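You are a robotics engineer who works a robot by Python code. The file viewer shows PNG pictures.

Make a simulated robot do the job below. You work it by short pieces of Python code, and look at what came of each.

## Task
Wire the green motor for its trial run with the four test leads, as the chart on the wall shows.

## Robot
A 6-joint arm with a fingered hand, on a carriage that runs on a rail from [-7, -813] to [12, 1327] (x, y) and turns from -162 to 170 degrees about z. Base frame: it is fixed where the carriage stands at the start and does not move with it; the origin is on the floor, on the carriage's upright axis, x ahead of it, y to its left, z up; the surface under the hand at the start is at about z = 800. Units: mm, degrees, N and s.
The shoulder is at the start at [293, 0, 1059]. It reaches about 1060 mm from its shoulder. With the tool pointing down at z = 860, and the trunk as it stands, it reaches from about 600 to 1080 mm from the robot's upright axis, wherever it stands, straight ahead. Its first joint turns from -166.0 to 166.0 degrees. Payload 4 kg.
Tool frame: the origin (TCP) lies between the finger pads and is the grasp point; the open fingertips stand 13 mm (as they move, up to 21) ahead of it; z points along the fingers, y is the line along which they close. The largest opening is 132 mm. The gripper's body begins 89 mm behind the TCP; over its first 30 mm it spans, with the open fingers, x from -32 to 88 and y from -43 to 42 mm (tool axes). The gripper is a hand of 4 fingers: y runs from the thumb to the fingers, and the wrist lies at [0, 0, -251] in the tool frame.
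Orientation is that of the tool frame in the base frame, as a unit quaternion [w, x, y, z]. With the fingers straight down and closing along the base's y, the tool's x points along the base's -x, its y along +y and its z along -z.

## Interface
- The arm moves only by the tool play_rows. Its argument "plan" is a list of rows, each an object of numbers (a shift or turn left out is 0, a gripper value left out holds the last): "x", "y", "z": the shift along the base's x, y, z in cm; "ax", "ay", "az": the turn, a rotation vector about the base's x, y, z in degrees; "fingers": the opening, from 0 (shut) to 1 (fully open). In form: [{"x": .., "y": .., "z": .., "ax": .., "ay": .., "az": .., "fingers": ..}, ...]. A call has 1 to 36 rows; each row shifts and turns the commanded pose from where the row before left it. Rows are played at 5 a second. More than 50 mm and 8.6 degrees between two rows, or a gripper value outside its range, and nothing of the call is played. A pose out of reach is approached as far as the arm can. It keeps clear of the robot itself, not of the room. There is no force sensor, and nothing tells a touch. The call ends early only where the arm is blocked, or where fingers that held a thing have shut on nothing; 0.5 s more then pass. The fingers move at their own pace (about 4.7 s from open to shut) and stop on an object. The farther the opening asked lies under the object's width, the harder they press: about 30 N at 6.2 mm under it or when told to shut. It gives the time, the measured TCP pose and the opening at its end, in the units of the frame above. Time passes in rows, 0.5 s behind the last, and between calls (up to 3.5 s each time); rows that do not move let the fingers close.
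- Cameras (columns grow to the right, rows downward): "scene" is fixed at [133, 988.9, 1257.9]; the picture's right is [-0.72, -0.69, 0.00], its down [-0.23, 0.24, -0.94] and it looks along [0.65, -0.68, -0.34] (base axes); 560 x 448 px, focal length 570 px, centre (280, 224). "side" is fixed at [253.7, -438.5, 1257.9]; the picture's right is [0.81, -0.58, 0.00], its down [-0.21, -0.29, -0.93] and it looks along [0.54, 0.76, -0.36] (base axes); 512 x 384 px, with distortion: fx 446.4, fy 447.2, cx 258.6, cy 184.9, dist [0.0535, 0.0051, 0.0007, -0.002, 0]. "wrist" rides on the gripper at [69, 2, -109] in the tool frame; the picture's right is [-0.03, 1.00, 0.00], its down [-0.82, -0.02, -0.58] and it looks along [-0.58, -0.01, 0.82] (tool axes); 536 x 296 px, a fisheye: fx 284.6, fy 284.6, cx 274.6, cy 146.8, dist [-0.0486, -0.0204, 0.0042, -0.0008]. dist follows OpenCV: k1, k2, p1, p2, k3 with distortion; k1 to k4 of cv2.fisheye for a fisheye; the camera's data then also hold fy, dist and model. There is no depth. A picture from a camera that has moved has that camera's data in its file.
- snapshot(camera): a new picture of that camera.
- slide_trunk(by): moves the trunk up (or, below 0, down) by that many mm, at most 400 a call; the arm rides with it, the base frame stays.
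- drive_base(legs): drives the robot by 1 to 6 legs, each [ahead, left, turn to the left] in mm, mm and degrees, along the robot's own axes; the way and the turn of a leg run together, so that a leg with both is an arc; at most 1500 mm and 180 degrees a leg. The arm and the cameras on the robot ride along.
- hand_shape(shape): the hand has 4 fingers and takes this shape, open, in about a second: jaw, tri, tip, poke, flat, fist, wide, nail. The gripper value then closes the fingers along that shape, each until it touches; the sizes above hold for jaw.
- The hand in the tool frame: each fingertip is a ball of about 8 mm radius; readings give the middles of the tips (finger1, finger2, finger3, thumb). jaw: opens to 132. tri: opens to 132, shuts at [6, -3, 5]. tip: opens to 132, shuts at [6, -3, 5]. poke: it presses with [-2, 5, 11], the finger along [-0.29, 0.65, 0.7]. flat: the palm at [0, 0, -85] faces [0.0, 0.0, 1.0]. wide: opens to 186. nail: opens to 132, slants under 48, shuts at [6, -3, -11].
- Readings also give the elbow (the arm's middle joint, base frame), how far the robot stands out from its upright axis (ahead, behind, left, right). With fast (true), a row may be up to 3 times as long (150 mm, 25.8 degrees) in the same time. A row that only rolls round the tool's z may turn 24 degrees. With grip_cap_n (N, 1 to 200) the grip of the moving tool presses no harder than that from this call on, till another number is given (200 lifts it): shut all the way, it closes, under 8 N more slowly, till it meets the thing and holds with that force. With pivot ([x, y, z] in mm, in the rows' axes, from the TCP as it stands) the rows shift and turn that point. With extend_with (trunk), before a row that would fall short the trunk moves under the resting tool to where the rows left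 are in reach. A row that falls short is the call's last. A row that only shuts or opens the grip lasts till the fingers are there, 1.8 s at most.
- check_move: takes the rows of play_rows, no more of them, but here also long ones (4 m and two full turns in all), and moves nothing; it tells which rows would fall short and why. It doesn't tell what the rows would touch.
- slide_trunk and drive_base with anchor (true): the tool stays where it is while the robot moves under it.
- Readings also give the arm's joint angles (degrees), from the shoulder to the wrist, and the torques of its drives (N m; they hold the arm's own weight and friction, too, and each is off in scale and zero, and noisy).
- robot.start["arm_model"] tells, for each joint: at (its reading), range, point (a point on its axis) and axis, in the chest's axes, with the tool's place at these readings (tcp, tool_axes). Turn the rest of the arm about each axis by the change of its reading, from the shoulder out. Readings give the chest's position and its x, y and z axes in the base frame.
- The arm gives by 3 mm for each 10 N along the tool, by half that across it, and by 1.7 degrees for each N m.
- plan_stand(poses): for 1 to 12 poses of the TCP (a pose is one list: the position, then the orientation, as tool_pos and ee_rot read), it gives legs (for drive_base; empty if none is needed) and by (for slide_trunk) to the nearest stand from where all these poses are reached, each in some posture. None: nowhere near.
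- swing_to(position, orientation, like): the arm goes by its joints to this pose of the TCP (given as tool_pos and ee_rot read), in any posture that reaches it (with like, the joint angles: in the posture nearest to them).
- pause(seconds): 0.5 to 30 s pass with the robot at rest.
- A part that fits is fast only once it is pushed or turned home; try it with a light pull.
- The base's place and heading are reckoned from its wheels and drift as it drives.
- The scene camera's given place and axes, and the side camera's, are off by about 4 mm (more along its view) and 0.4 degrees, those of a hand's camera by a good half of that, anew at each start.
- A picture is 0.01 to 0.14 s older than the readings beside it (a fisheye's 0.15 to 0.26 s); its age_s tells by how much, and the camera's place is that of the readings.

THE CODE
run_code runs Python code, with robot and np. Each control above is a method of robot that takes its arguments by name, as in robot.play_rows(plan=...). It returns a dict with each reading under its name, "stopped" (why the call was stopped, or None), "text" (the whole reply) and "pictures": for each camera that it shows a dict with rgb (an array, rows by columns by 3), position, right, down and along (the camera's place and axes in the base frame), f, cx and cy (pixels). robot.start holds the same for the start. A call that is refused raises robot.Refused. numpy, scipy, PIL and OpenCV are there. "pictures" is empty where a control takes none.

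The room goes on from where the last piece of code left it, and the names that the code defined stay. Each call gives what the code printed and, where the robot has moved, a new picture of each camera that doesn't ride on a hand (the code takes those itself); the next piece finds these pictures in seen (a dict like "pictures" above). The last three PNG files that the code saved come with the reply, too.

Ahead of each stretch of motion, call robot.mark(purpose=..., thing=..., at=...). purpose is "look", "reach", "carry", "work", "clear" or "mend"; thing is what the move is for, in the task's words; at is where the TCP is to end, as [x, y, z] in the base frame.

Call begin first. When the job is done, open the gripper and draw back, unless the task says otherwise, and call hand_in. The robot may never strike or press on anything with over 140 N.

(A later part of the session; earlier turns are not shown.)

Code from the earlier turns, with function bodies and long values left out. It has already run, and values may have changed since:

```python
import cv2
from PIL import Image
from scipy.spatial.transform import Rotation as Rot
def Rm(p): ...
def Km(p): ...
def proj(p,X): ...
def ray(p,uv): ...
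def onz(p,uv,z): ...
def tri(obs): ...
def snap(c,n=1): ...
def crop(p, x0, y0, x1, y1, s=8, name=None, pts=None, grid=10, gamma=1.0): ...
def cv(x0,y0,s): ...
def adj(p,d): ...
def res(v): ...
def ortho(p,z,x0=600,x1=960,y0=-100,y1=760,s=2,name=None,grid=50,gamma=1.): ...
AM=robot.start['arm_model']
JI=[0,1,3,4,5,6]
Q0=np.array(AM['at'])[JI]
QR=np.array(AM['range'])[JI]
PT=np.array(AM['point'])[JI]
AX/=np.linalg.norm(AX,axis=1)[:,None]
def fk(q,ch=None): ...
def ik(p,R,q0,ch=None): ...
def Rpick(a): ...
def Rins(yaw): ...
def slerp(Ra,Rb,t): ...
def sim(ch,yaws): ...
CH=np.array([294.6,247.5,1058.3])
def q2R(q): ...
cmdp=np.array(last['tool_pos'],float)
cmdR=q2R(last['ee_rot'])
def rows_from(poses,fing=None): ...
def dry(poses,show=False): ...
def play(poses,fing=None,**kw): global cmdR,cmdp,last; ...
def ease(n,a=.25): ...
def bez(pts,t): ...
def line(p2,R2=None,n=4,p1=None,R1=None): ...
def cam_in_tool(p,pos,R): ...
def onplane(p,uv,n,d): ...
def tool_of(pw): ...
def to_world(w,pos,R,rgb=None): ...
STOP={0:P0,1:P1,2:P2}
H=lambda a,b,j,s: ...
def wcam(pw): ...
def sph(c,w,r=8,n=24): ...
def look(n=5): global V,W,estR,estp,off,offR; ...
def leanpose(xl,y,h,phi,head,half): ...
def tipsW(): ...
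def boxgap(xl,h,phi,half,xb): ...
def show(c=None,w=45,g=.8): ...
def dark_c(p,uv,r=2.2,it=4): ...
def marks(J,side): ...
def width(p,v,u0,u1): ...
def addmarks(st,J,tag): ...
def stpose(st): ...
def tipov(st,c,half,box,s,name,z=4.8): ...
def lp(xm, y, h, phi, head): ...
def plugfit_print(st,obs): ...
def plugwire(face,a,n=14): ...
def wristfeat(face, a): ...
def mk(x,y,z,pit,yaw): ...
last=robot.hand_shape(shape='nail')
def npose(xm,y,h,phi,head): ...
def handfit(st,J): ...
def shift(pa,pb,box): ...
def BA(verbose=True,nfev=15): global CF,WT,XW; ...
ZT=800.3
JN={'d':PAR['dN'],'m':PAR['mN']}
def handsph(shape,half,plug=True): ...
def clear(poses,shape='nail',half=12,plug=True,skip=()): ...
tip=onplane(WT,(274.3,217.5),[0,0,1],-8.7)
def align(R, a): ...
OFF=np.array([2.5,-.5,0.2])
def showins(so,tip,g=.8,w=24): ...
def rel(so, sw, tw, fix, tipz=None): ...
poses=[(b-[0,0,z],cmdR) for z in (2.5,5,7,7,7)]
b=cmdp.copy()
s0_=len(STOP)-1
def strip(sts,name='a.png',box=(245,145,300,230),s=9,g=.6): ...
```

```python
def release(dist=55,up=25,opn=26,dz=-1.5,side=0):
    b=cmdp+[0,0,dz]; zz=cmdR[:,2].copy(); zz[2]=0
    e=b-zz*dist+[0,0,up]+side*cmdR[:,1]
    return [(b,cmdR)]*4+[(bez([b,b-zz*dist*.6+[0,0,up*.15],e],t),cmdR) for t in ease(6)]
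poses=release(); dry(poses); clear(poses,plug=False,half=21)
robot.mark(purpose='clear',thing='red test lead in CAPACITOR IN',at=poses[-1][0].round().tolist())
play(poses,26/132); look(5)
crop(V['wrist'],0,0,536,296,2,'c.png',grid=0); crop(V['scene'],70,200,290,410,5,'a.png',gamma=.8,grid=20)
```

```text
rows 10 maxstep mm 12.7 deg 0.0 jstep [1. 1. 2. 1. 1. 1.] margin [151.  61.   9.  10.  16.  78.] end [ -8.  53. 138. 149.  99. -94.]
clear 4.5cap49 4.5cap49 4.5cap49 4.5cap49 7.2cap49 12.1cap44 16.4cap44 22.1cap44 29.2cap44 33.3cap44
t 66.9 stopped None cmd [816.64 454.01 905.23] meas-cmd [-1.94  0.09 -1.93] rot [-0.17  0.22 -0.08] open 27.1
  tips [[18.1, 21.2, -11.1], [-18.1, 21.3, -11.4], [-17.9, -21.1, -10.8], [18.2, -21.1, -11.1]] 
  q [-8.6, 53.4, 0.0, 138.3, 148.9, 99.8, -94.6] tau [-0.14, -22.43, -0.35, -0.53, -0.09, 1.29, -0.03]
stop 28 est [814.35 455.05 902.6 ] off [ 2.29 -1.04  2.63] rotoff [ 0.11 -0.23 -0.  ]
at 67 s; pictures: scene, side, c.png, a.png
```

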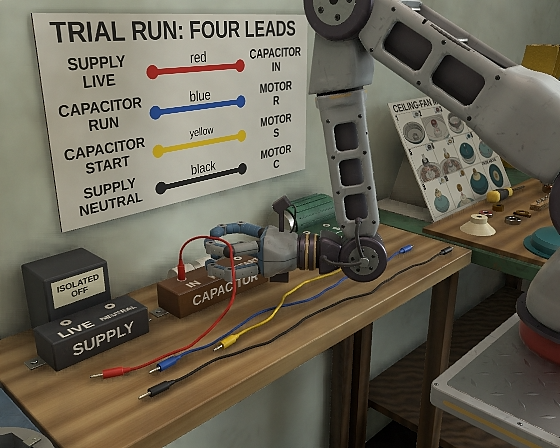

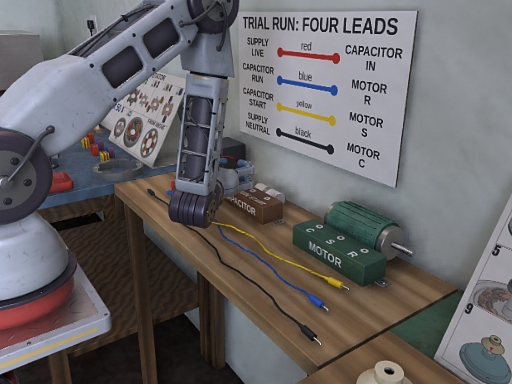

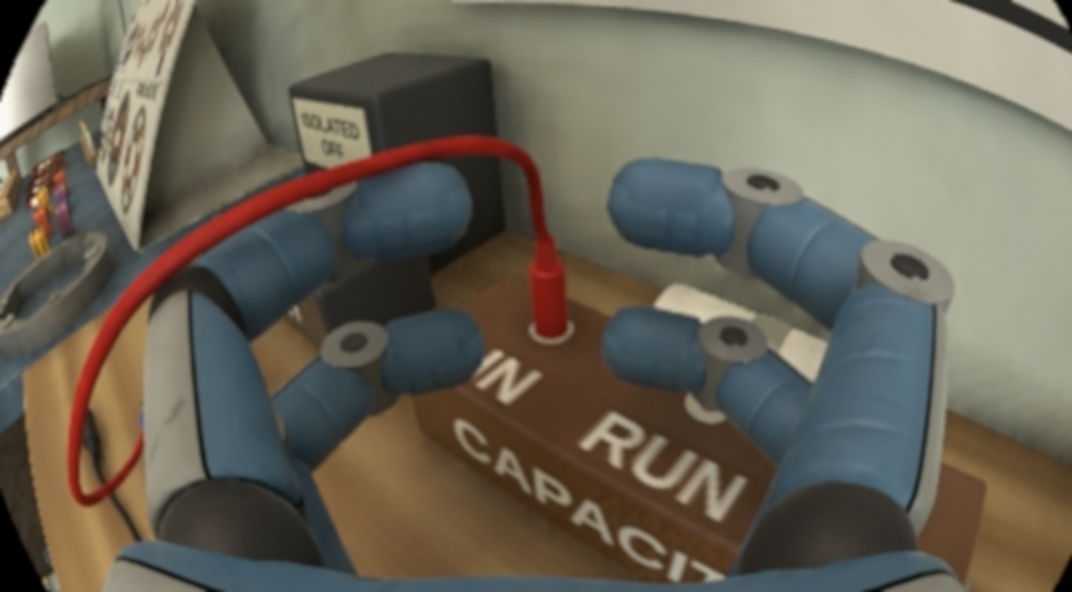

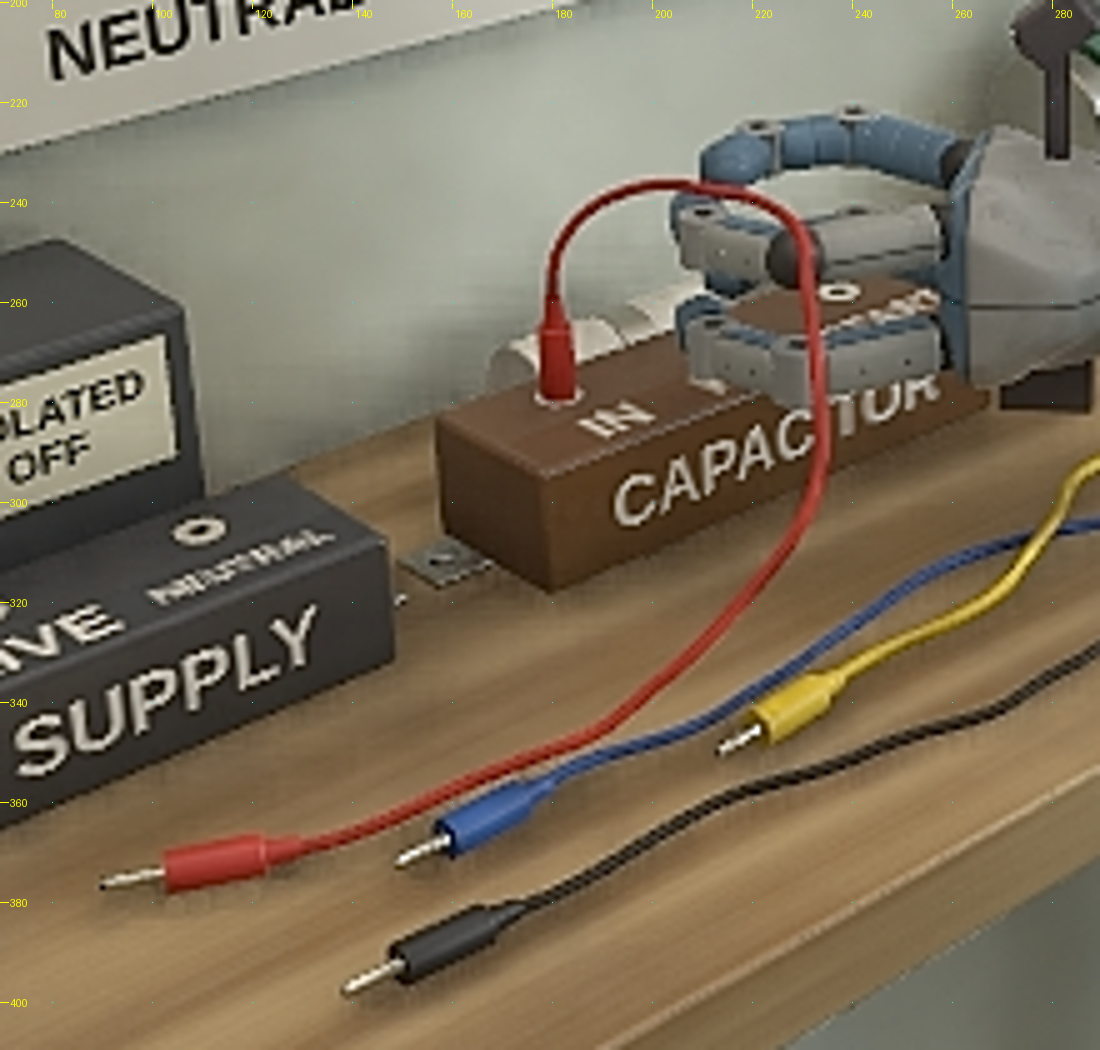

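```python
def colmask(p,col):
    a=p['rgb'].astype(np.float32); r,g,b_=a[...,0],a[...,1],a[...,2]; s=r+g+b_+20
    m={'red':(r-g)/s-.13,'blue':(b_-(r+g)/2)/s-.1,'yel':(g-b_)/s-.14}[col]; return np.clip(m,0,.25)
def trace(pa,uvs,pb,col,zr=(800,1000)):
    m=colmask(pb,col); out=[]
    for uv in uvs:
        X=np.array([onz(pa,uv,z) for z in np.arange(zr[0],zr[1],.5)]); U=proj(pb,X).astype(np.float32)
        s=cv2.remap(m,U[None,:,0],U[None,:,1],cv2.INTER_LINEAR)[0]; s=np.convolve(s,np.ones(5)/5,'same'); out.append(X[s.argmax()]); print(np.round(X[s.argmax()]),round(float(s.max()),2))
    return np.array(out)
f=cv(70,200,5)
CAB=trace(CF['scene'],[f(*XY) for XY in [(565,235),(610,196),(665,184),(730,191),(785,212),(808,270),(820,390),(818,490),(780,560),(700,650),(610,728),(500,768),(400,812)]],W,'red')
fa,re=onz(CF['scene'],f(168,872),806),onz(CF['scene'],f(263,856),806); ti=onz(CF['scene'],f(100,884),806); print(ti,fa,re,np.degrees(np.arctan2(*(ti-re)[1::-1])))
```

```text
[811. 500. 919.] 0.25
[826. 472. 920.] 0.25
[800. 469. 930.] 0.25
[770. 467. 936.] 0.25
[789. 430. 913.] 0.21
[725. 476. 926.] 0.16
[701. 493. 900.] 0.15
[688. 507. 878.] 0.0
[683. 526. 864.] 0.17
[688. 551. 844.] 0.23
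[677. 592. 842.] 0.25
[686. 621. 839.] 0.25
[693. 647. 834.] 0.25
[759.79 698.54 806.  ] [751.77 683.2  806.  ] [740.07 661.61 806.  ] 61.90033468922423
at 67 s; pictures: none, as the robot has not moved
```

```python
from scipy.interpolate import PchipInterpolator, CubicSpline
def plan(way,us,Rt,qg=None,vmax=32,wmax=7.,nmin=6,jmax=14):
    # way: TCP points after the present one; us: share of the turn done at each; qg: guess of end joints -> turn by joints
    P=np.array([cmdp]+[np.array(w,float) for w in way]); U=np.r_[0,us]
    s=np.r_[0,np.cumsum(np.sqrt(np.linalg.norm(np.diff(P,axis=0),axis=1)))]; s/=s[-1]
    fp=PchipInterpolator(s,P); fu=PchipInterpolator(s,U)
    if qg is None: fR=lambda u:slerp(cmdR,Rt,u); dq=0
    else:
        qa,_=ik(cmdp,cmdR,np.array(last['joint angles'])[JI]); qb,e=ik(P[-1],Rt,np.array(qg,float)); fR=lambda u:fk(qa+(qb-qa)*u)[1]; dq=np.abs(qb-qa).max()
    ts=np.linspace(0,1,201); Ps=fp(ts); Us=fu(ts); Rs=[fR(u) for u in Us]
    dw=np.array([np.degrees(Rot.from_matrix(b_@a_.T).magnitude()) for a_,b_ in zip(Rs[:-1],Rs[1:])])
    c=np.r_[0,np.cumsum(((np.linalg.norm(np.diff(Ps,axis=0),axis=1)/vmax)**3+np.maximum(dw/wmax,np.diff(Us)*dq/jmax)**3)**(1/3)+1e-6)]
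    n=max(nmin,int(np.ceil(c[-1]+2.4))); tt=np.interp(ease(n,min(.5,3/n))*c[-1],c,ts)
    out=[(fp(t),fR(float(fu(t)))) for t in tt]; out[-1]=(P[-1],Rt); return out
def cabclear(poses,C,shape='nail',half=21,plug=False):
    C=np.array(C,float); s=np.r_[0,np.cumsum(np.linalg.norm(np.diff(C,axis=0),axis=1))]; C=PchipInterpolator(s,C)(np.arange(0,s[-1],4)); S=handsph(shape,half,plug)
    print('cord',[int((np.linalg.norm((p+S[:,:3]@R.T)[:,None]-C[None],axis=2)-S[:,3:]).min()-2) for p,R in poses])
RED=[(848,480,845),(848,480,885),(826,472,920),(800,469,930),(770,467,936),(725,476,926),(701,493,900),(688,507,878),(683,526,864),(688,551,844),(700,585,822),(728,638,807)]
Rt=Rpick(62); e=np.array([736.8,655,830])+OFF
poses=plan([(815,422,905),(808,408,960),(785,455,1005),(752,570,975),e+[0,-6,55],e],[0,.1,.35,.8,1,1],Rt,[-42,40,100,0,35,-110]); poses+=[poses[-1]]*2
clear(poses,plug=False,half=21); cabclear(poses,RED); rows=dry(poses,True); print(robot.check_move(plan=rows)['text'])
```

```text
clear 33.2cap44 33.0cap44 52.0cap44 72.3cap45 84.1cap69 90.4cap69 91.5wal44 87.6wal44 84.4wal44 81.9wal44 75.8wal75 54.2wal75 34.2wal75 16.0wal75 0.1wal75 -13.2wal75 -23.8wal75 -31.5wal75 -36.1wal75 -37.7wal75 -36.2wal75 -31.8wal75 -24.5wal75 -14.5wal75 -2.0wal75 12.6wal75 29.1wal75 47.2wal75 66.4wal75 81.5tow57 78.4tow58 74.6tow61 60.3sup56 33.8sup56 18.8sup56 15.4sup57 15.4sup57 15.4sup57
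cord [0, 14, 25, 34, 40, 45, 48, 49, 50, 49, 48, 47, 44, 41, 38, 35, 31, 28, 26, 26, 28, 33, 39, 47, 54, 59, 66, 73, 82, 91, 101, 104, 83, 56, 36, 28, 28, 28]
rows 38 maxstep mm 30.4 deg 6.9 jstep [ 5.  3.  4. 10.  6.  3.] margin [122.  65.   8.  15.  15.  62.] end [ -42.   44.   94.    0.   42. -110.]
[817. 446. 905.] [0.78 0.63 0.  ] [-0.02  0.02 -1.  ] [ -7.  53. 138. 148.  99. -95.]
[815. 424. 905.] [0.78 0.63 0.  ] [-0.02  0.02 -1.  ] [ -3.  53. 139. 144.  99. -96.]
[813. 413. 923.] [0.72 0.7  0.  ] [-0.01  0.01 -1.  ] [  2.  50. 138. 134.  96. -95.]
[811. 409. 943.] [ 0.64  0.77 -0.  ] [ 0. -0. -1.] [  5.  47. 136. 125.  92. -93.]
[808. 408. 958.] [ 0.55  0.84 -0.  ] [ 0.02 -0.02 -1.  ] [  8.  44. 133. 116.  89. -89.]
[805. 410. 970.] [ 0.45  0.89 -0.01] [ 0.04 -0.04 -1.  ] [  9.  43. 130. 108.  87. -87.]
[802. 416. 979.] [ 0.34  0.94 -0.02] [ 0.07 -0.05 -1.  ] [  9.  42. 127. 101.  86. -84.]
[799. 422. 987.] [ 0.24  0.97 -0.04] [ 0.11 -0.07 -0.99] [  9.  41. 123.  94.  86. -82.]
[795. 430. 994.] [ 0.13  0.99 -0.06] [ 0.15 -0.08 -0.99] [  8.  41. 119.  88.  87. -80.]
[792. 437. 999.] [ 0.03  1.   -0.09] [ 0.2  -0.09 -0.98] [  7.  41. 116.  83.  87. -78.]
[ 789.  445. 1003.] [-0.08  0.99 -0.12] [ 0.25 -0.1  -0.96] [  6.  41. 112.  78.  88. -77.]
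[ 786.  452. 1005.] [-0.17  0.97 -0.16] [ 0.3  -0.1  -0.95] [  4.  42. 108.  73.  89. -77.]
[ 783.  460. 1005.] [-0.27  0.94 -0.2 ] [ 0.36 -0.09 -0.93] [  3.  42. 104.  69.  90. -77.]
[ 781.  467. 1004.] [-0.35  0.91 -0.24] [ 0.42 -0.08 -0.91] [  1.  43. 101.  64.  91. -77.]
[ 778.  475. 1003.] [-0.42  0.86 -0.29] [ 0.48 -0.06 -0.88] [ -1.  43.  97.  60.  92. -78.]
[ 775.  482. 1002.] [-0.49  0.8  -0.34] [ 0.53 -0.04 -0.84] [ -3.  43.  94.  56.  93. -79.]
[ 773.  490. 1000.] [-0.54  0.74 -0.4 ] [ 0.59 -0.01 -0.81] [ -5.  44.  91.  52.  93. -81.]
[770. 498. 999.] [-0.58  0.68 -0.45] [ 0.64  0.03 -0.77] [ -7.  44.  89.  49.  93. -82.]
[768. 506. 997.] [-0.61  0.61 -0.51] [ 0.69  0.08 -0.72] [-10.  44.  87.  45.  93. -84.]
[766. 515. 995.] [-0.62  0.54 -0.57] [ 0.73  0.13 -0.68] [-12.  43.  85.  41.  92. -86.]
[763. 523. 992.] [-0.62  0.47 -0.62] [ 0.76  0.18 -0.62] [-14.  43.  83.  38.  91. -89.]
[761. 531. 990.] [-0.62  0.41 -0.68] [ 0.78  0.24 -0.57] [-16.  43.  82.  34.  90. -91.]
[759. 540. 987.] [-0.6   0.34 -0.73] [ 0.8   0.31 -0.51] [-19.  42.  82.  31.  88. -93.]
[757. 549. 984.] [-0.56  0.28 -0.78] [ 0.81  0.37 -0.46] [-21.  41.  82.  27.  86. -96.]
[755. 558. 980.] [-0.52  0.22 -0.82] [ 0.81  0.44 -0.4 ] [-23.  40.  82.  24.  84. -98.]
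[752. 568. 976.] [-0.47  0.17 -0.86] [ 0.79  0.51 -0.34] [ -26.   40.   83.   21.   81. -100.]
[750. 579. 970.] [-0.42  0.12 -0.9 ] [ 0.77  0.57 -0.28] [ -28.   39.   84.   18.   77. -102.]
[748. 590. 963.] [-0.35  0.08 -0.93] [ 0.74  0.64 -0.22] [ -31.   38.   85.   15.   73. -105.]
[746. 601. 953.] [-0.28  0.05 -0.96] [ 0.7   0.7  -0.17] [ -33.   37.   86.   12.   69. -106.]
[744. 612. 942.] [-0.21  0.03 -0.98] [ 0.65  0.75 -0.12] [ -35.   37.   88.    9.   64. -108.]
[743. 624. 929.] [-0.14  0.01 -0.99] [ 0.59  0.8  -0.07] [ -38.   37.   90.    6.   59. -109.]
[741. 636. 913.] [-0.06  0.   -1.  ] [ 0.53  0.85 -0.03] [ -40.   37.   92.    3.   53. -110.]
[739. 647. 891.] [-0. -0. -1.] [ 0.47  0.88 -0.  ] [ -42.   38.   94.    0.   48. -110.]
[739. 652. 861.] [ 0.  0. -1.] [0.47 0.88 0.  ] [ -42.   41.   94.    0.   45. -110.]
[739. 654. 838.] [ 0.  0. -1.] [0.47 0.88 0.  ] [ -42.   43.   94.    0.   42. -110.]
[739. 654. 830.] [ 0.  0. -1.] [0.47 0.88 0.  ] [ -42.   44.   94.    0.   42. -110.]
[739. 654. 830.] [ 0.  0. -1.] [0.47 0.88 0.  ] [ -42.   44.   94.    0.   42. -110.]
[739. 654. 830.] [ 0.  0. -1.] [0.47 0.88 0.  ] [ -42.   44.   94.    0.   42. -110.]
Traceback (most recent call last):
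  File "code52", line 22, in <module>
    clear(poses,plug=False,half=21); cabclear(poses,RED); rows=dry(poses,True); print(robot.check_move(plan=rows)['text'])
                                                                                      ~~~~~~~~~~~~~~~~^^^^^^^^^^^
Refused: the rows must be a list of 1 to 36 entries
at 67 s; pictures: none, as the robot has not moved
```

```python
def rod(a,t):
    K=np.array([[0,-a[2],a[1]],[a[2],0,-a[0]],[-a[1],a[0],0]]); return np.eye(3)+np.sin(t)*K+(1-np.cos(t))*K@K
TCP0=np.array(AM['tcp']); RT0=np.diag([-1.,1,-1])
def fkJ(q):
    R=np.eye(3);t=np.zeros(3);A=[];O=[]
    for i in range(6):
        A.append(R@AX[i]);O.append(t+R@PT[i]); Ri=rod(AX[i],np.radians(q[i]-Q0[i])); t=t+R@(PT[i]-Ri@PT[i]); R=R@Ri
    p=R@TCP0+t; A=np.array(A); return CH+p,R@RT0,np.r_[np.cross(A,p-np.array(O)).T,300*A.T]
def ik(p,R,q0,ch=None):
    q=np.array(q0,float)
    for _ in range(60):
        a,b_,J=fkJ(q); E=R@b_.T; e=np.r_[p-a,150*np.array([E[2,1]-E[1,2],E[0,2]-E[2,0],E[1,0]-E[0,1]])]
        if np.linalg.norm(e)<.02: break
        d=np.degrees(np.linalg.solve(J.T@J+4*np.eye(6),J.T@e)); q+=d*min(1,15/np.abs(d).max())
    return q,np.linalg.norm(e)
def plan(way,us,Rt,bump=None,vmax=34,wmax=7.3,nmin=6,jmax=16):
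    P=np.array([cmdp]+[np.array(w,float) for w in way]); U=np.r_[0,us]
    s=np.r_[0,np.cumsum(np.sqrt(np.linalg.norm(np.diff(P,axis=0),axis=1)))]; s/=s[-1]
    fp=PchipInterpolator(s,P); fu=PchipInterpolator(s,U); qa=np.array(last['joint angles'])[JI]
    w=Rot.from_matrix(Rt@cmdR.T).as_rotvec()
    def run(bv,m):
        ts=np.linspace(0,1,m); Ps=fp(ts); Us=fu(ts)
        fR=lambda u:Rot.from_rotvec(np.outer(np.sin(np.pi*u),np.radians(bv)))*Rot.from_rotvec(np.outer(u,w))*Rot.from_matrix(cmdR)
        Rs=fR(Us); q=qa; qs=[]
        for p,R in zip(Ps,Rs.as_matrix()): q,_=ik(p,R,q); qs.append(q)
        qs=np.array(qs); dw=np.degrees((Rs[1:]*Rs[:-1].inv()).magnitude())
        c=np.r_[0,np.cumsum(((np.linalg.norm(np.diff(Ps,axis=0),axis=1)/vmax)**4+(dw/wmax)**4+(np.abs(np.diff(qs,axis=0)).max(1)/jmax)**4)**.25+1e-6)]
        pen=np.clip(3-np.minimum(qs-QR[:,0],QR[:,1]-qs),0,None).max()+.5*np.clip(min(22,abs(qs[0,4]),abs(qs[-1,4]))-np.abs(qs[:,4]).min(),0,None)
        return c[-1]+pen+.01*np.linalg.norm(bv),c,ts,fR
    if bump is None:
        m=fp(.5)-CH; m[2]=0; m/=np.linalg.norm(m); n_=np.cross([0,0,1],m)
        bump=min([a*m+b_*n_ for a in (-20,-10,0,10,20,30) for b_ in (0,15)],key=lambda bv:run(bv,31)[0]); print('bump',bump)
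    _,c,ts,fR=run(np.array(bump,float),161)
    n=max(nmin,int(np.ceil(c[-1]+2.4))); tt=np.interp(ease(n,min(.5,3/n))*c[-1],c,ts)
    out=list(zip(fp(tt),fR(fu(tt)).as_matrix())); out[-1]=(P[-1],Rt); return out
poses=plan([(815,422,905),(808,408,960),(785,455,1000),(752,570,965),e+[0,-6,55],e],[0,.1,.35,.8,1,1],Rt); poses+=[poses[-1]]*2
clear(poses,plug=False,half=21); cabclear(poses,RED); rows=dry(poses,True); print(robot.check_move(plan=rows)['text'])
```

```text
bump [0. 0. 0.]
clear 33.1cap44 33.0cap44 53.7cap44 73.6cap44 87.6cap40 97.2cap39 105.7cap39 113.5cap39 120.2cap39 125.4cap39 128.8cap39 131.7cap39 134.4cap39 136.9cap39 139.3cap39 140.5cap34 137.1tow52 131.5tow56 125.5tow56 119.2tow56 112.4tow56 104.8tow56 96.7tow56 88.4tow56 81.3tow57 64.1sup56 35.4sup56 19.0sup56 15.4sup57 15.4sup57 15.4sup57
cord [0, 15, 24, 18, 24, 31, 38, 43, 43, 38, 34, 28, 26, 28, 34, 42, 44, 49, 57, 66, 78, 89, 99, 104, 101, 86, 58, 36, 28, 28, 28]
rows 31 maxstep mm 32.3 deg 7.0 jstep [ 5.  5.  4. 11.  7.  7.] margin [ 118.   65.   -3. -196.   15.   62.] end [ -42.   44.   94.  360.   42. -110.]
[817. 445. 905.] [0.78 0.63 0.  ] [-0.02  0.02 -1.  ] [ -7.  53. 138. 147.  99. -95.]
[815. 422. 905.] [ 0.78  0.63 -0.  ] [-0.02  0.02 -1.  ] [ -3.  53. 139. 143.  99. -96.]
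[812. 412. 929.] [ 0.82  0.57 -0.02] [-0.07  0.07 -1.  ] [ -4.  48. 142. 148.  98. -90.]
[810. 409. 951.] [ 0.86  0.51 -0.04] [-0.13  0.13 -0.98] [ -6.  43. 146. 156.  96. -84.]
[806. 409. 966.] [ 0.9   0.43 -0.08] [-0.18  0.19 -0.97] [-10.  39. 148. 165.  92. -77.]
[803. 415. 976.] [ 0.92  0.36 -0.12] [-0.22  0.26 -0.94] [-15.  35. 150. 174.  88. -72.]
[798. 423. 985.] [ 0.94  0.29 -0.16] [-0.26  0.33 -0.91] [-21.  31. 150. 184.  81. -67.]
[794. 432. 992.] [ 0.95  0.22 -0.21] [-0.29  0.4  -0.87] [-26.  27. 150. 193.  74. -64.]
[790. 442. 997.] [ 0.95  0.15 -0.27] [-0.31  0.47 -0.82] [-31.  24. 148. 203.  67. -62.]
[ 787.  451. 1000.] [ 0.94  0.09 -0.32] [-0.32  0.54 -0.78] [-35.  21. 146. 213.  60. -62.]
[ 783.  460. 1000.] [ 0.92  0.03 -0.38] [-0.32  0.61 -0.72] [-39.  20. 143. 223.  54. -64.]
[780. 470. 999.] [ 0.9  -0.02 -0.44] [-0.31  0.68 -0.67] [-41.  19. 140. 233.  49. -67.]
[776. 479. 997.] [ 0.86 -0.07 -0.5 ] [-0.3   0.73 -0.61] [-43.  18. 137. 244.  46. -71.]
[773. 489. 995.] [ 0.82 -0.11 -0.56] [-0.27  0.79 -0.55] [-45.  18. 134. 255.  43. -75.]
[770. 499. 992.] [ 0.77 -0.14 -0.62] [-0.24  0.84 -0.49] [-46.  18. 130. 266.  41. -81.]
[767. 509. 989.] [ 0.71 -0.17 -0.68] [-0.2   0.88 -0.43] [-46.  19. 126. 277.  40. -86.]
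[764. 520. 986.] [ 0.65 -0.19 -0.73] [-0.15  0.91 -0.37] [-46.  20. 123. 288.  39. -92.]
[761. 531. 982.] [ 0.59 -0.2  -0.78] [-0.1   0.94 -0.32] [-46.  21. 119. 299.  40. -97.]
[758. 542. 978.] [ 0.52 -0.2  -0.83] [-0.04  0.96 -0.26] [ -46.   22.  115.  309.   41. -101.]
[755. 554. 972.] [ 0.44 -0.2  -0.88] [ 0.03  0.98 -0.21] [ -46.   24.  112.  318.   42. -104.]
[753. 567. 966.] [ 0.36 -0.18 -0.91] [ 0.1   0.98 -0.16] [ -45.   25.  108.  326.   44. -107.]
[750. 582. 958.] [ 0.29 -0.16 -0.94] [ 0.17  0.98 -0.11] [ -44.   27.  105.  334.   46. -109.]
[747. 597. 947.] [ 0.21 -0.13 -0.97] [ 0.25  0.97 -0.08] [ -44.   29.  102.  341.   47. -110.]
[744. 613. 934.] [ 0.13 -0.09 -0.99] [ 0.33  0.94 -0.04] [ -43.   32.   99.  348.   48. -110.]
[742. 630. 918.] [ 0.06 -0.05 -1.  ] [ 0.4   0.92 -0.02] [ -42.   35.   96.  354.   48. -110.]
[740. 646. 894.] [ 0.01 -0.   -1.  ] [ 0.46  0.89 -0.  ] [ -42.   38.   94.  359.   48. -110.]
[739. 652. 863.] [ 0. -0. -1.] [ 0.47  0.88 -0.  ] [ -42.   41.   94.  360.   45. -110.]
[739. 654. 839.] [ 0. -0. -1.] [ 0.47  0.88 -0.  ] [ -42.   43.   94.  360.   43. -110.]
[739. 654. 830.] [ 0.  0. -1.] [0.47 0.88 0.  ] [ -42.   44.   94.  360.   42. -110.]
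[739. 654. 830.] [ 0.  0. -1.] [0.47 0.88 0.  ] [ -42.   44.   94.  360.   42. -110.]
[739. 654. 830.] [ 0.  0. -1.] [0.47 0.88 0.  ] [ -42.   44.   94.  360.   42. -110.]
would fall short: row 5, 6, 7, 8, 9, 10, 11, 12, 13, 14, 15, 16, 17, 18, 19, 20, 21, 22, 23, 24, 25, 26, 28 (row 5: joint 3 at its end (1 is at the shoulder); short by 11.0 mm and 5.0 degrees; another posture of the arm reaches the last pose; with extend_with the robot looks for a place from which the rows are in reach)
fingertips at the last pose, as now bent (base frame): [[710.0, 648.0, 840.0], [727.0, 680.0, 840.0], [764.0, 660.0, 840.0], [748.0, 628.0, 840.0]]
at 67 s; pictures: scene, side
```

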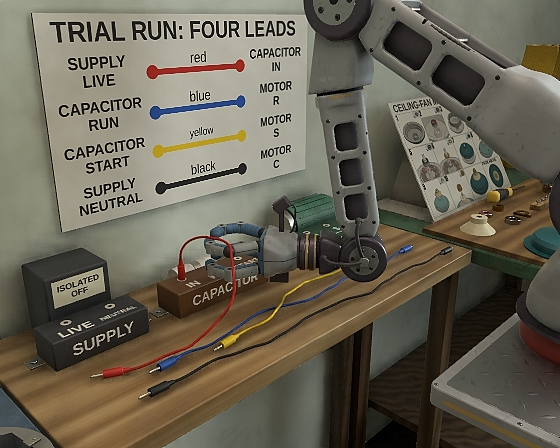

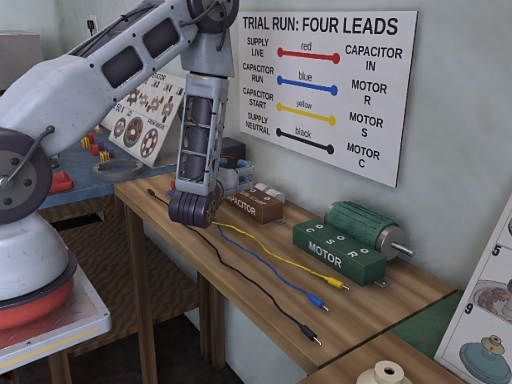

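```python
from scipy.spatial.transform import Slerp
def turnpath(Ra,Rb,bv):
    u=np.linspace(0,1,41); za,zb=Ra[:,2],Rb[:,2]; an=np.arccos(np.clip(za@zb,-1,1))
    Z=(np.outer(np.sin((1-u)*an),za)+np.outer(np.sin(u*an),zb))/np.sin(an) if an>1e-3 else np.outer(np.ones_like(u),za)
    Z=Z+np.outer(np.sin(np.pi*u),bv); Z/=np.linalg.norm(Z,axis=1)[:,None]; Rs=[Ra]
    for a_,b_ in zip(Z[:-1],Z[1:]):
        c=np.cross(a_,b_); s_=np.linalg.norm(c); Rs.append((rod(c/s_,np.arcsin(s_)) if s_>1e-9 else np.eye(3))@Rs[-1])
    w=Rot.from_matrix(Rs[-1].T@Rb).as_rotvec()
    return Slerp(u,Rot.from_matrix(np.array(Rs))*Rot.from_rotvec(np.outer(u,w)))
def plan(way,us,Rt,bump=None,vmax=34,wmax=7.3,nmin=6,jmax=16):
    P=np.array([cmdp]+[np.array(w,float) for w in way]); U=np.r_[0,us]
    s=np.r_[0,np.cumsum(np.sqrt(np.linalg.norm(np.diff(P,axis=0),axis=1)))]; s/=s[-1]
    fp=PchipInterpolator(s,P); fu=lambda t:np.clip(PchipInterpolator(s,U)(t),0,1); qa=np.array(last['joint angles'])[JI]
    m=fp(.5)-CH; m[2]=0; m/=np.linalg.norm(m); n_=np.cross([0,0,1],m)
    def run(k,m):
        ts=np.linspace(0,1,m); Ps=fp(ts); fR=turnpath(cmdR,Rt,k*n_); Rs=fR(fu(ts)); q=qa; qs=[]
        for p,R in zip(Ps,Rs.as_matrix()): q,_=ik(p,R,q); qs.append(q)
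        qs=np.array(qs); dw=np.degrees((Rs[1:]*Rs[:-1].inv()).magnitude())
        c=np.r_[0,np.cumsum(((np.linalg.norm(np.diff(Ps,axis=0),axis=1)/vmax)**4+(dw/wmax)**4+(np.abs(np.diff(qs,axis=0)).max(1)/jmax)**4)**.25+1e-6)]
        pen=2*np.clip(3-np.minimum(qs-QR[:,0],QR[:,1]-qs),0,None).max()+.5*np.clip(min(22,abs(qs[0,4]),abs(qs[-1,4]))-np.abs(qs[:,4]).min(),0,None)
        return c[-1]+pen+abs(k),c,ts,fR
    if bump is None: bump=min(np.arange(-.6,.61,.1),key=lambda k:run(k,41)[0]); print('bump',round(bump,2))
    _,c,ts,fR=run(bump,161)
    n=max(nmin,int(np.ceil(c[-1]+2.4))); tt=np.interp(ease(n,min(.5,3/n))*c[-1],c,ts)
    out=list(zip(fp(tt),fR(fu(tt)).as_matrix())); out[-1]=(P[-1],Rt); return out
poses=plan([(815,422,905),(808,408,960),(785,455,1000),(752,570,965),e+[0,-6,55],e],[0,.1,.35,.8,1,1],Rt); poses+=[poses[-1]]*2
clear(poses,plug=False,half=21); cabclear(poses,RED); rows=dry(poses,True); print(robot.check_move(plan=rows)['text'])
```

```text
bump 0.6
clear 33.1cap44 33.0cap44 56.7cap51 73.8cap51 87.7cap51 96.8cap56 103.1wal39 104.1wal39 105.5wal39 107.5wal44 109.5wal44 112.2wal44 115.7wal44 120.0wal44 122.1cap56 121.6cap56 121.2cap56 120.9cap56 120.9cap56 120.9cap56 121.0cap56 121.0cap56 120.8cap56 116.5tow51 108.7tow56 100.2tow56 92.6tow56 86.6tow56 82.7tow56 78.5tow58 63.6sup56 35.4sup56 19.0sup56 15.4sup57 15.4sup57 15.4sup57
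cord [0, 15, 22, 31, 39, 43, 44, 45, 44, 44, 42, 40, 37, 34, 30, 26, 23, 22, 22, 24, 25, 27, 31, 36, 43, 51, 62, 75, 89, 101, 86, 58, 36, 28, 28, 28]
rows 36 maxstep mm 32.1 deg 7.2 jstep [4. 5. 4. 8. 7. 4.] margin [122.  65.   7.  15.  15.  37.] end [ -42.   44.   94.    0.   42. -110.]
[817. 445. 905.] [0.78 0.63 0.  ] [-0.02  0.02 -1.  ] [ -7.  53. 138. 147.  99. -95.]
[815. 422. 905.] [ 0.78  0.63 -0.  ] [-0.02  0.02 -1.  ] [ -3.  53. 139. 143.  99. -96.]
[813. 413. 924.] [ 0.74  0.67 -0.04] [ 0.01 -0.08 -1.  ] [  0.  48. 140. 138.  93. -99.]
[811. 410. 943.] [ 0.7   0.71 -0.09] [ 0.05 -0.17 -0.98] [   3.   43.  140.  132.   87. -101.]
[809. 408. 957.] [ 0.66  0.74 -0.14] [ 0.1  -0.26 -0.96] [   4.   38.  139.  127.   81. -102.]
[806. 410. 968.] [ 0.61  0.77 -0.18] [ 0.16 -0.35 -0.93] [   5.   35.  138.  122.   76. -104.]
[803. 415. 976.] [ 0.57  0.79 -0.23] [ 0.23 -0.41 -0.88] [   5.   32.  137.  118.   72. -106.]
[799. 421. 983.] [ 0.52  0.81 -0.27] [ 0.3  -0.47 -0.83] [   5.   30.  136.  114.   68. -107.]
[796. 429. 990.] [ 0.48  0.82 -0.31] [ 0.38 -0.51 -0.77] [   4.   28.  135.  110.   65. -109.]
[792. 437. 995.] [ 0.43  0.83 -0.35] [ 0.47 -0.54 -0.7 ] [   3.   26.  134.  106.   63. -111.]
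[789. 445. 998.] [ 0.39  0.84 -0.39] [ 0.55 -0.55 -0.63] [   2.   25.  133.  103.   60. -113.]
[ 786.  453. 1000.] [ 0.35  0.83 -0.42] [ 0.63 -0.55 -0.55] [   1.   24.  131.   99.   58. -116.]
[ 783.  461. 1000.] [ 0.32  0.83 -0.46] [ 0.71 -0.53 -0.46] [  -1.   23.  130.   96.   56. -118.]
[780. 469. 999.] [ 0.29  0.82 -0.49] [ 0.78 -0.5  -0.38] [  -2.   23.  129.   93.   54. -121.]
[777. 478. 997.] [ 0.26  0.81 -0.53] [ 0.84 -0.45 -0.29] [  -4.   22.  128.   90.   52. -124.]
[774. 487. 995.] [ 0.23  0.79 -0.56] [ 0.89 -0.4  -0.2 ] [  -5.   22.  127.   88.   50. -127.]
[771. 496. 993.] [ 0.2   0.78 -0.6 ] [ 0.94 -0.33 -0.11] [  -7.   21.  126.   85.   48. -130.]
[768. 505. 990.] [ 0.18  0.75 -0.63] [ 0.97 -0.26 -0.03] [  -9.   21.  125.   81.   46. -132.]
[766. 515. 987.] [ 0.16  0.72 -0.67] [ 0.98 -0.18  0.05] [ -11.   21.  124.   78.   44. -134.]
[763. 524. 984.] [ 0.14  0.69 -0.71] [ 0.99 -0.08  0.12] [ -13.   21.  122.   74.   42. -135.]
[761. 534. 981.] [ 0.12  0.65 -0.75] [0.98 0.01 0.17] [ -16.   21.  121.   69.   39. -135.]
[758. 543. 977.] [ 0.11  0.61 -0.79] [0.97 0.11 0.22] [ -18.   21.  120.   63.   37. -134.]
[756. 553. 973.] [ 0.09  0.56 -0.82] [0.94 0.22 0.25] [ -21.   21.  118.   57.   36. -132.]
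[753. 564. 968.] [ 0.08  0.5  -0.86] [0.91 0.32 0.27] [ -23.   22.  116.   49.   35. -129.]
[751. 574. 963.] [ 0.07  0.45 -0.89] [0.86 0.42 0.28] [ -26.   23.  114.   41.   34. -126.]
[749. 586. 956.] [ 0.06  0.38 -0.92] [0.81 0.52 0.26] [ -29.   24.  111.   33.   35. -121.]
[747. 597. 948.] [ 0.04  0.31 -0.95] [0.76 0.61 0.24] [ -32.   26.  109.   24.   36. -117.]
[745. 609. 938.] [ 0.03  0.24 -0.97] [0.69 0.69 0.19] [ -34.   28.  106.   17.   38. -114.]
[743. 621. 927.] [ 0.02  0.16 -0.99] [0.63 0.77 0.14] [ -37.   31.  102.   10.   41. -112.]
[741. 633. 914.] [ 0.01  0.08 -1.  ] [0.55 0.83 0.08] [ -39.   34.   99.    5.   44. -110.]
[740. 646. 894.] [ 0.    0.01 -1.  ] [0.48 0.88 0.01] [ -42.   38.   95.    1.   47. -110.]
[739. 652. 862.] [-0. -0. -1.] [ 0.47  0.88 -0.  ] [ -42.   41.   94.    0.   45. -110.]
[739. 654. 839.] [-0. -0. -1.] [ 0.47  0.88 -0.  ] [ -42.   43.   94.    0.   42. -110.]
[739. 654. 830.] [ 0.  0. -1.] [0.47 0.88 0.  ] [ -42.   44.   94.    0.   42. -110.]
[739. 654. 830.] [ 0.  0. -1.] [0.47 0.88 0.  ] [ -42.   44.   94.    0.   42. -110.]
[739. 654. 830.] [ 0.  0. -1.] [0.47 0.88 0.  ] [ -42.   44.   94.    0.   42. -110.]
every row is in reach
fingertips at the last pose, as now bent (base frame): [[710.0, 648.0, 840.0], [727.0, 680.0, 840.0], [764.0, 660.0, 840.0], [748.0, 628.0, 840.0]]
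at 67 s; pictures: scene, side
```

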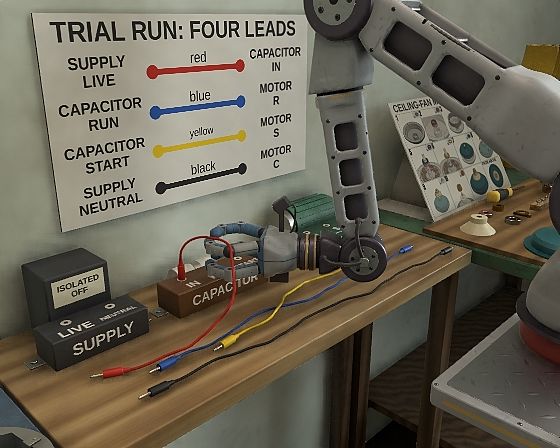

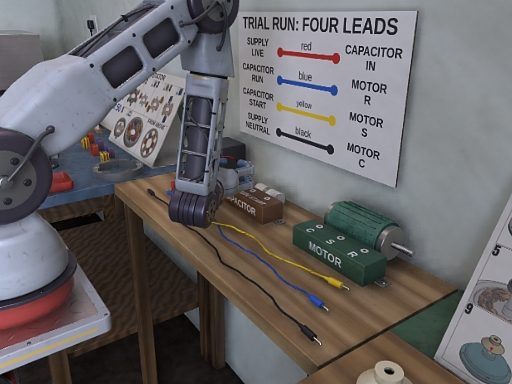

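```python
robot.mark(purpose='reach',thing='red test lead, left plug',at=[737,655,797])
play(poses,{18:19/132},grip_cap_n=5); look(6)
def lookpick(c,name='a.png',z=806.,r=45):
    ortho(W,z,int(c[0]-r),int(c[0]+r),int(c[1]-r*1.35),int(c[1]+r*1.35),10,name,10,gamma=.7); print('ortho: x=',int(c[0]+r),'-Y/10, y=',int(c[1]+r*1.35),'-X/10')
lookpick([736,660]); crop(V['wrist'],0,0,536,296,2,'c.png',grid=0)
```

```text
t 74.2 stopped None cmd [739.3 654.5 830.2] meas-cmd [-1.1 -1.9 -0.5] rot [-0.1  -0.06 -0.41] open 18.7
  tips [[18.0, 16.9, -11.2], [-17.6, 17.6, -10.9], [-18.0, -17.1, -10.5], [18.0, -18.6, -11.4]] 
  q [-42.7, 44.0, 0.0, 94.8, -0.1, 41.2, -109.0] tau [0.17, -27.03, -0.94, -7.32, 0.16, 0.04, -0.11]
stop 29 est [738.47 654.93 829.02] off [ 0.83 -0.43  1.18] rotoff [-0.    0.03  0.49]
ortho: x= 781 -Y/10, y= 720 -X/10
at 74 s; pictures: scene, side, a.png, c.png
```

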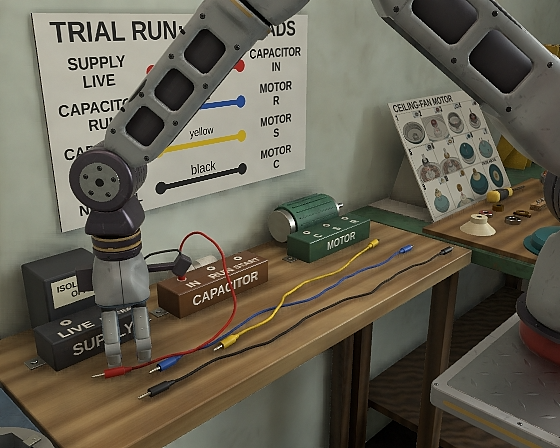

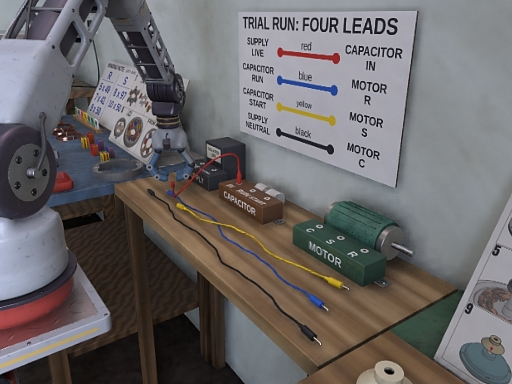

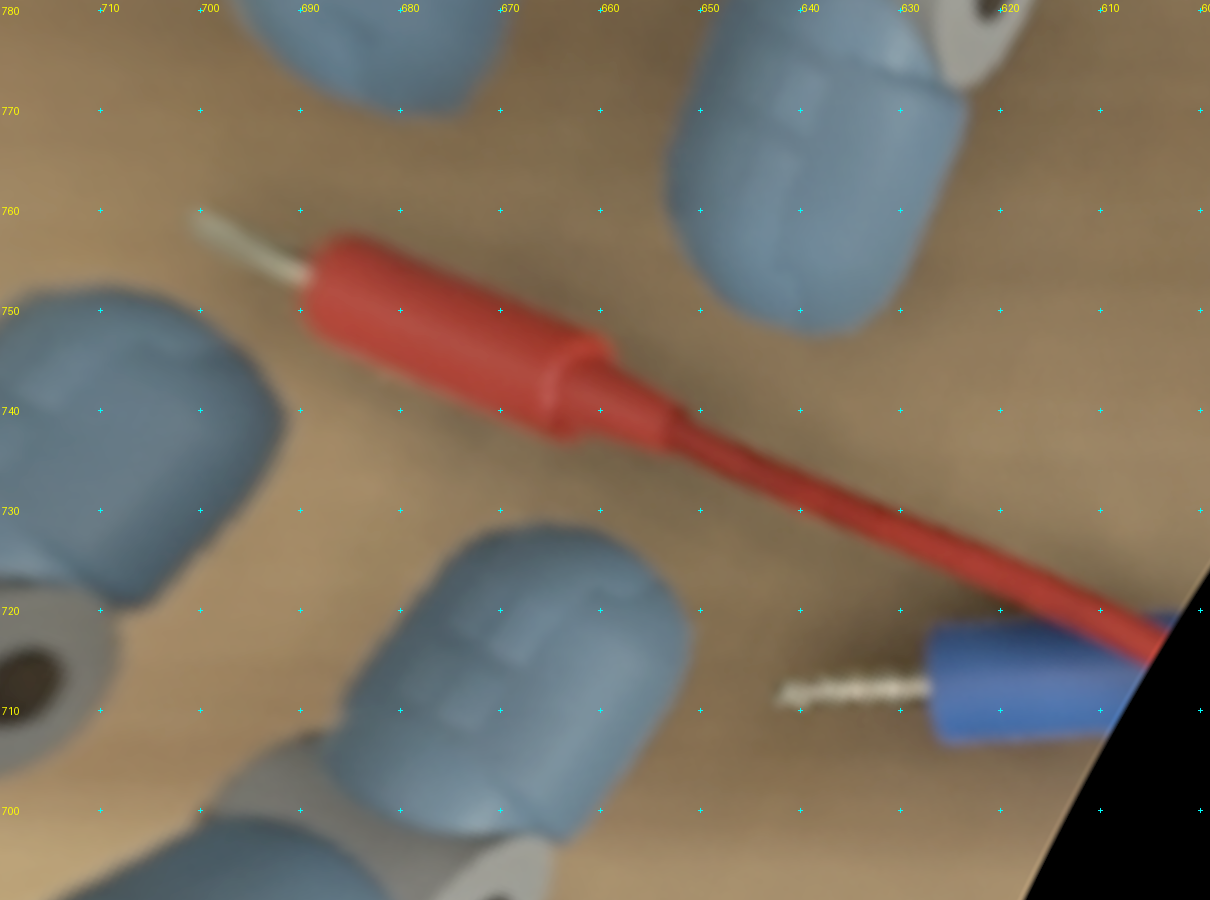

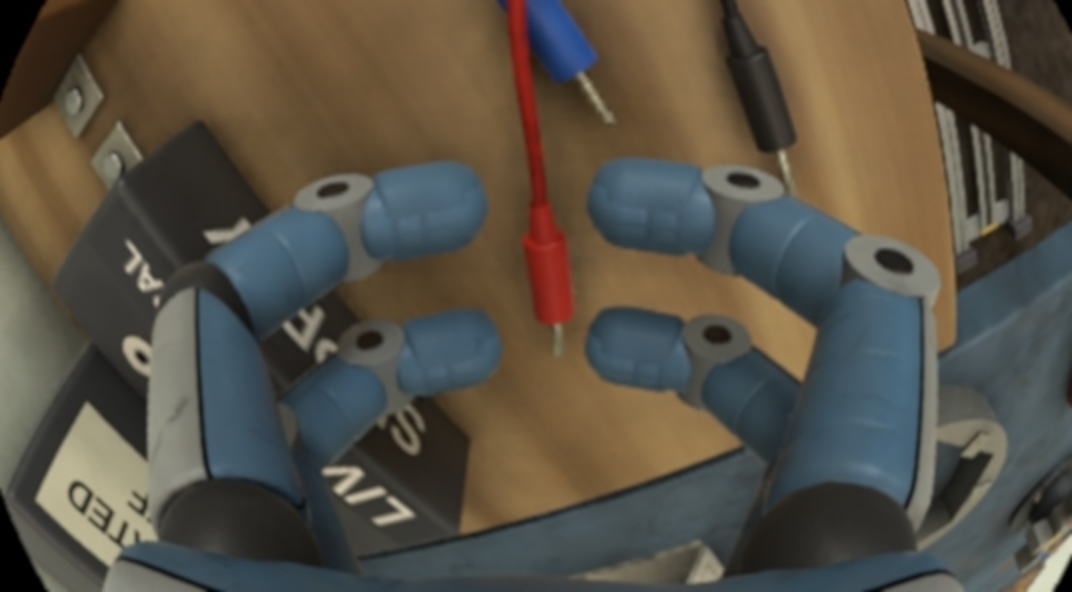

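```python
print(handfit(len(STOP)-1,JN), [onz(W,np.array(uv)/2,z) for uv,z in [((203,122),ZT),((469,438),ZT),((122,177),842.5),((460,534),842.5)]])
def pickpose(tipxy,rearxy,g=15,phi=0,zc=796.6):
    t,r_=np.array(tipxy,float),np.array(rearxy,float); a=(t-r_)/np.linalg.norm(t-r_); head=np.degrees(np.arctan2(a[1],a[0])); face=(t-a*16.3+r_+a*26)/2
    c=face-a*(g+18); R=Rot.from_rotvec(np.radians(-phi)*np.r_[a*np.sign(a[1]),0]).as_matrix()@Rpick(head)
    p=np.r_[c,zc+11]-R@np.array([0,0,-11]); print('len',np.linalg.norm(t-r_),'head',head,'tcp',p)
    return p+[off[0],off[1],0],offR@R
p,R=pickpose((759,700.5),(742.2,662.3),13.5,1)
poses=plan([p+[0,0,16],p],[1,1],R,0,vmax=9); poses+=[poses[-1]]*2; clear(poses,half=17.5,plug=False); dry(poses)
play(poses); look(); print(handfit(len(STOP)-1,JN)); show(estp+[0,0,15])
```

```text
(array([ 0.65, -4.22,  0.24]), np.float64(0.17), 4) [array([808.97, 579.51, 800.3 ]), array([811.14, 725.54, 800.3 ]), array([807.  , 578.28, 842.5 ]), array([811.29, 726.96, 842.5 ])]
len 41.73104360065779 head 66.2605591619719 tcp [740.05 656.93 796.6 ]
clear 16.8sup57 14.3sup58 10.9sup58 7.4sup59 3.4sup61 0.6tab34 -1.2tab34 -1.2tab34 -1.2tab34
rows 9 maxstep mm 7.0 deg 1.9 jstep [0. 1. 0. 1. 1. 1.] margin [121.  71.  52. 163.  74.  59.] end [ -43.   47.   94.   -1.   38. -113.]
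t 76.3 stopped None cmd [740.88 656.5  796.6 ] meas-cmd [-2.08  1.    0.5 ] rot [-0.02  0.06 -0.  ] open 19.0
  tips [[18.0, 16.9, -11.2], [-17.6, 17.6, -10.9], [-18.0, -17.1, -10.5], [18.0, -18.6, -11.4]] 
  q [-43.2, 47.1, 0.0, 94.5, -1.5, 38.1, -112.5] tau [-0.47, -25.27, -0.43, -5.84, 0.05, -0.13, -0.13]
stop 30 est [738.72 657.66 796.47] off [ 2.15 -1.16  0.14] rotoff [ 0.09 -0.14  0.04]
(array([ 1.77, -0.62, -1.35]), np.float64(0.1), 5)
at 76 s; pictures: scene, side, a.png, b.png, c.png
```

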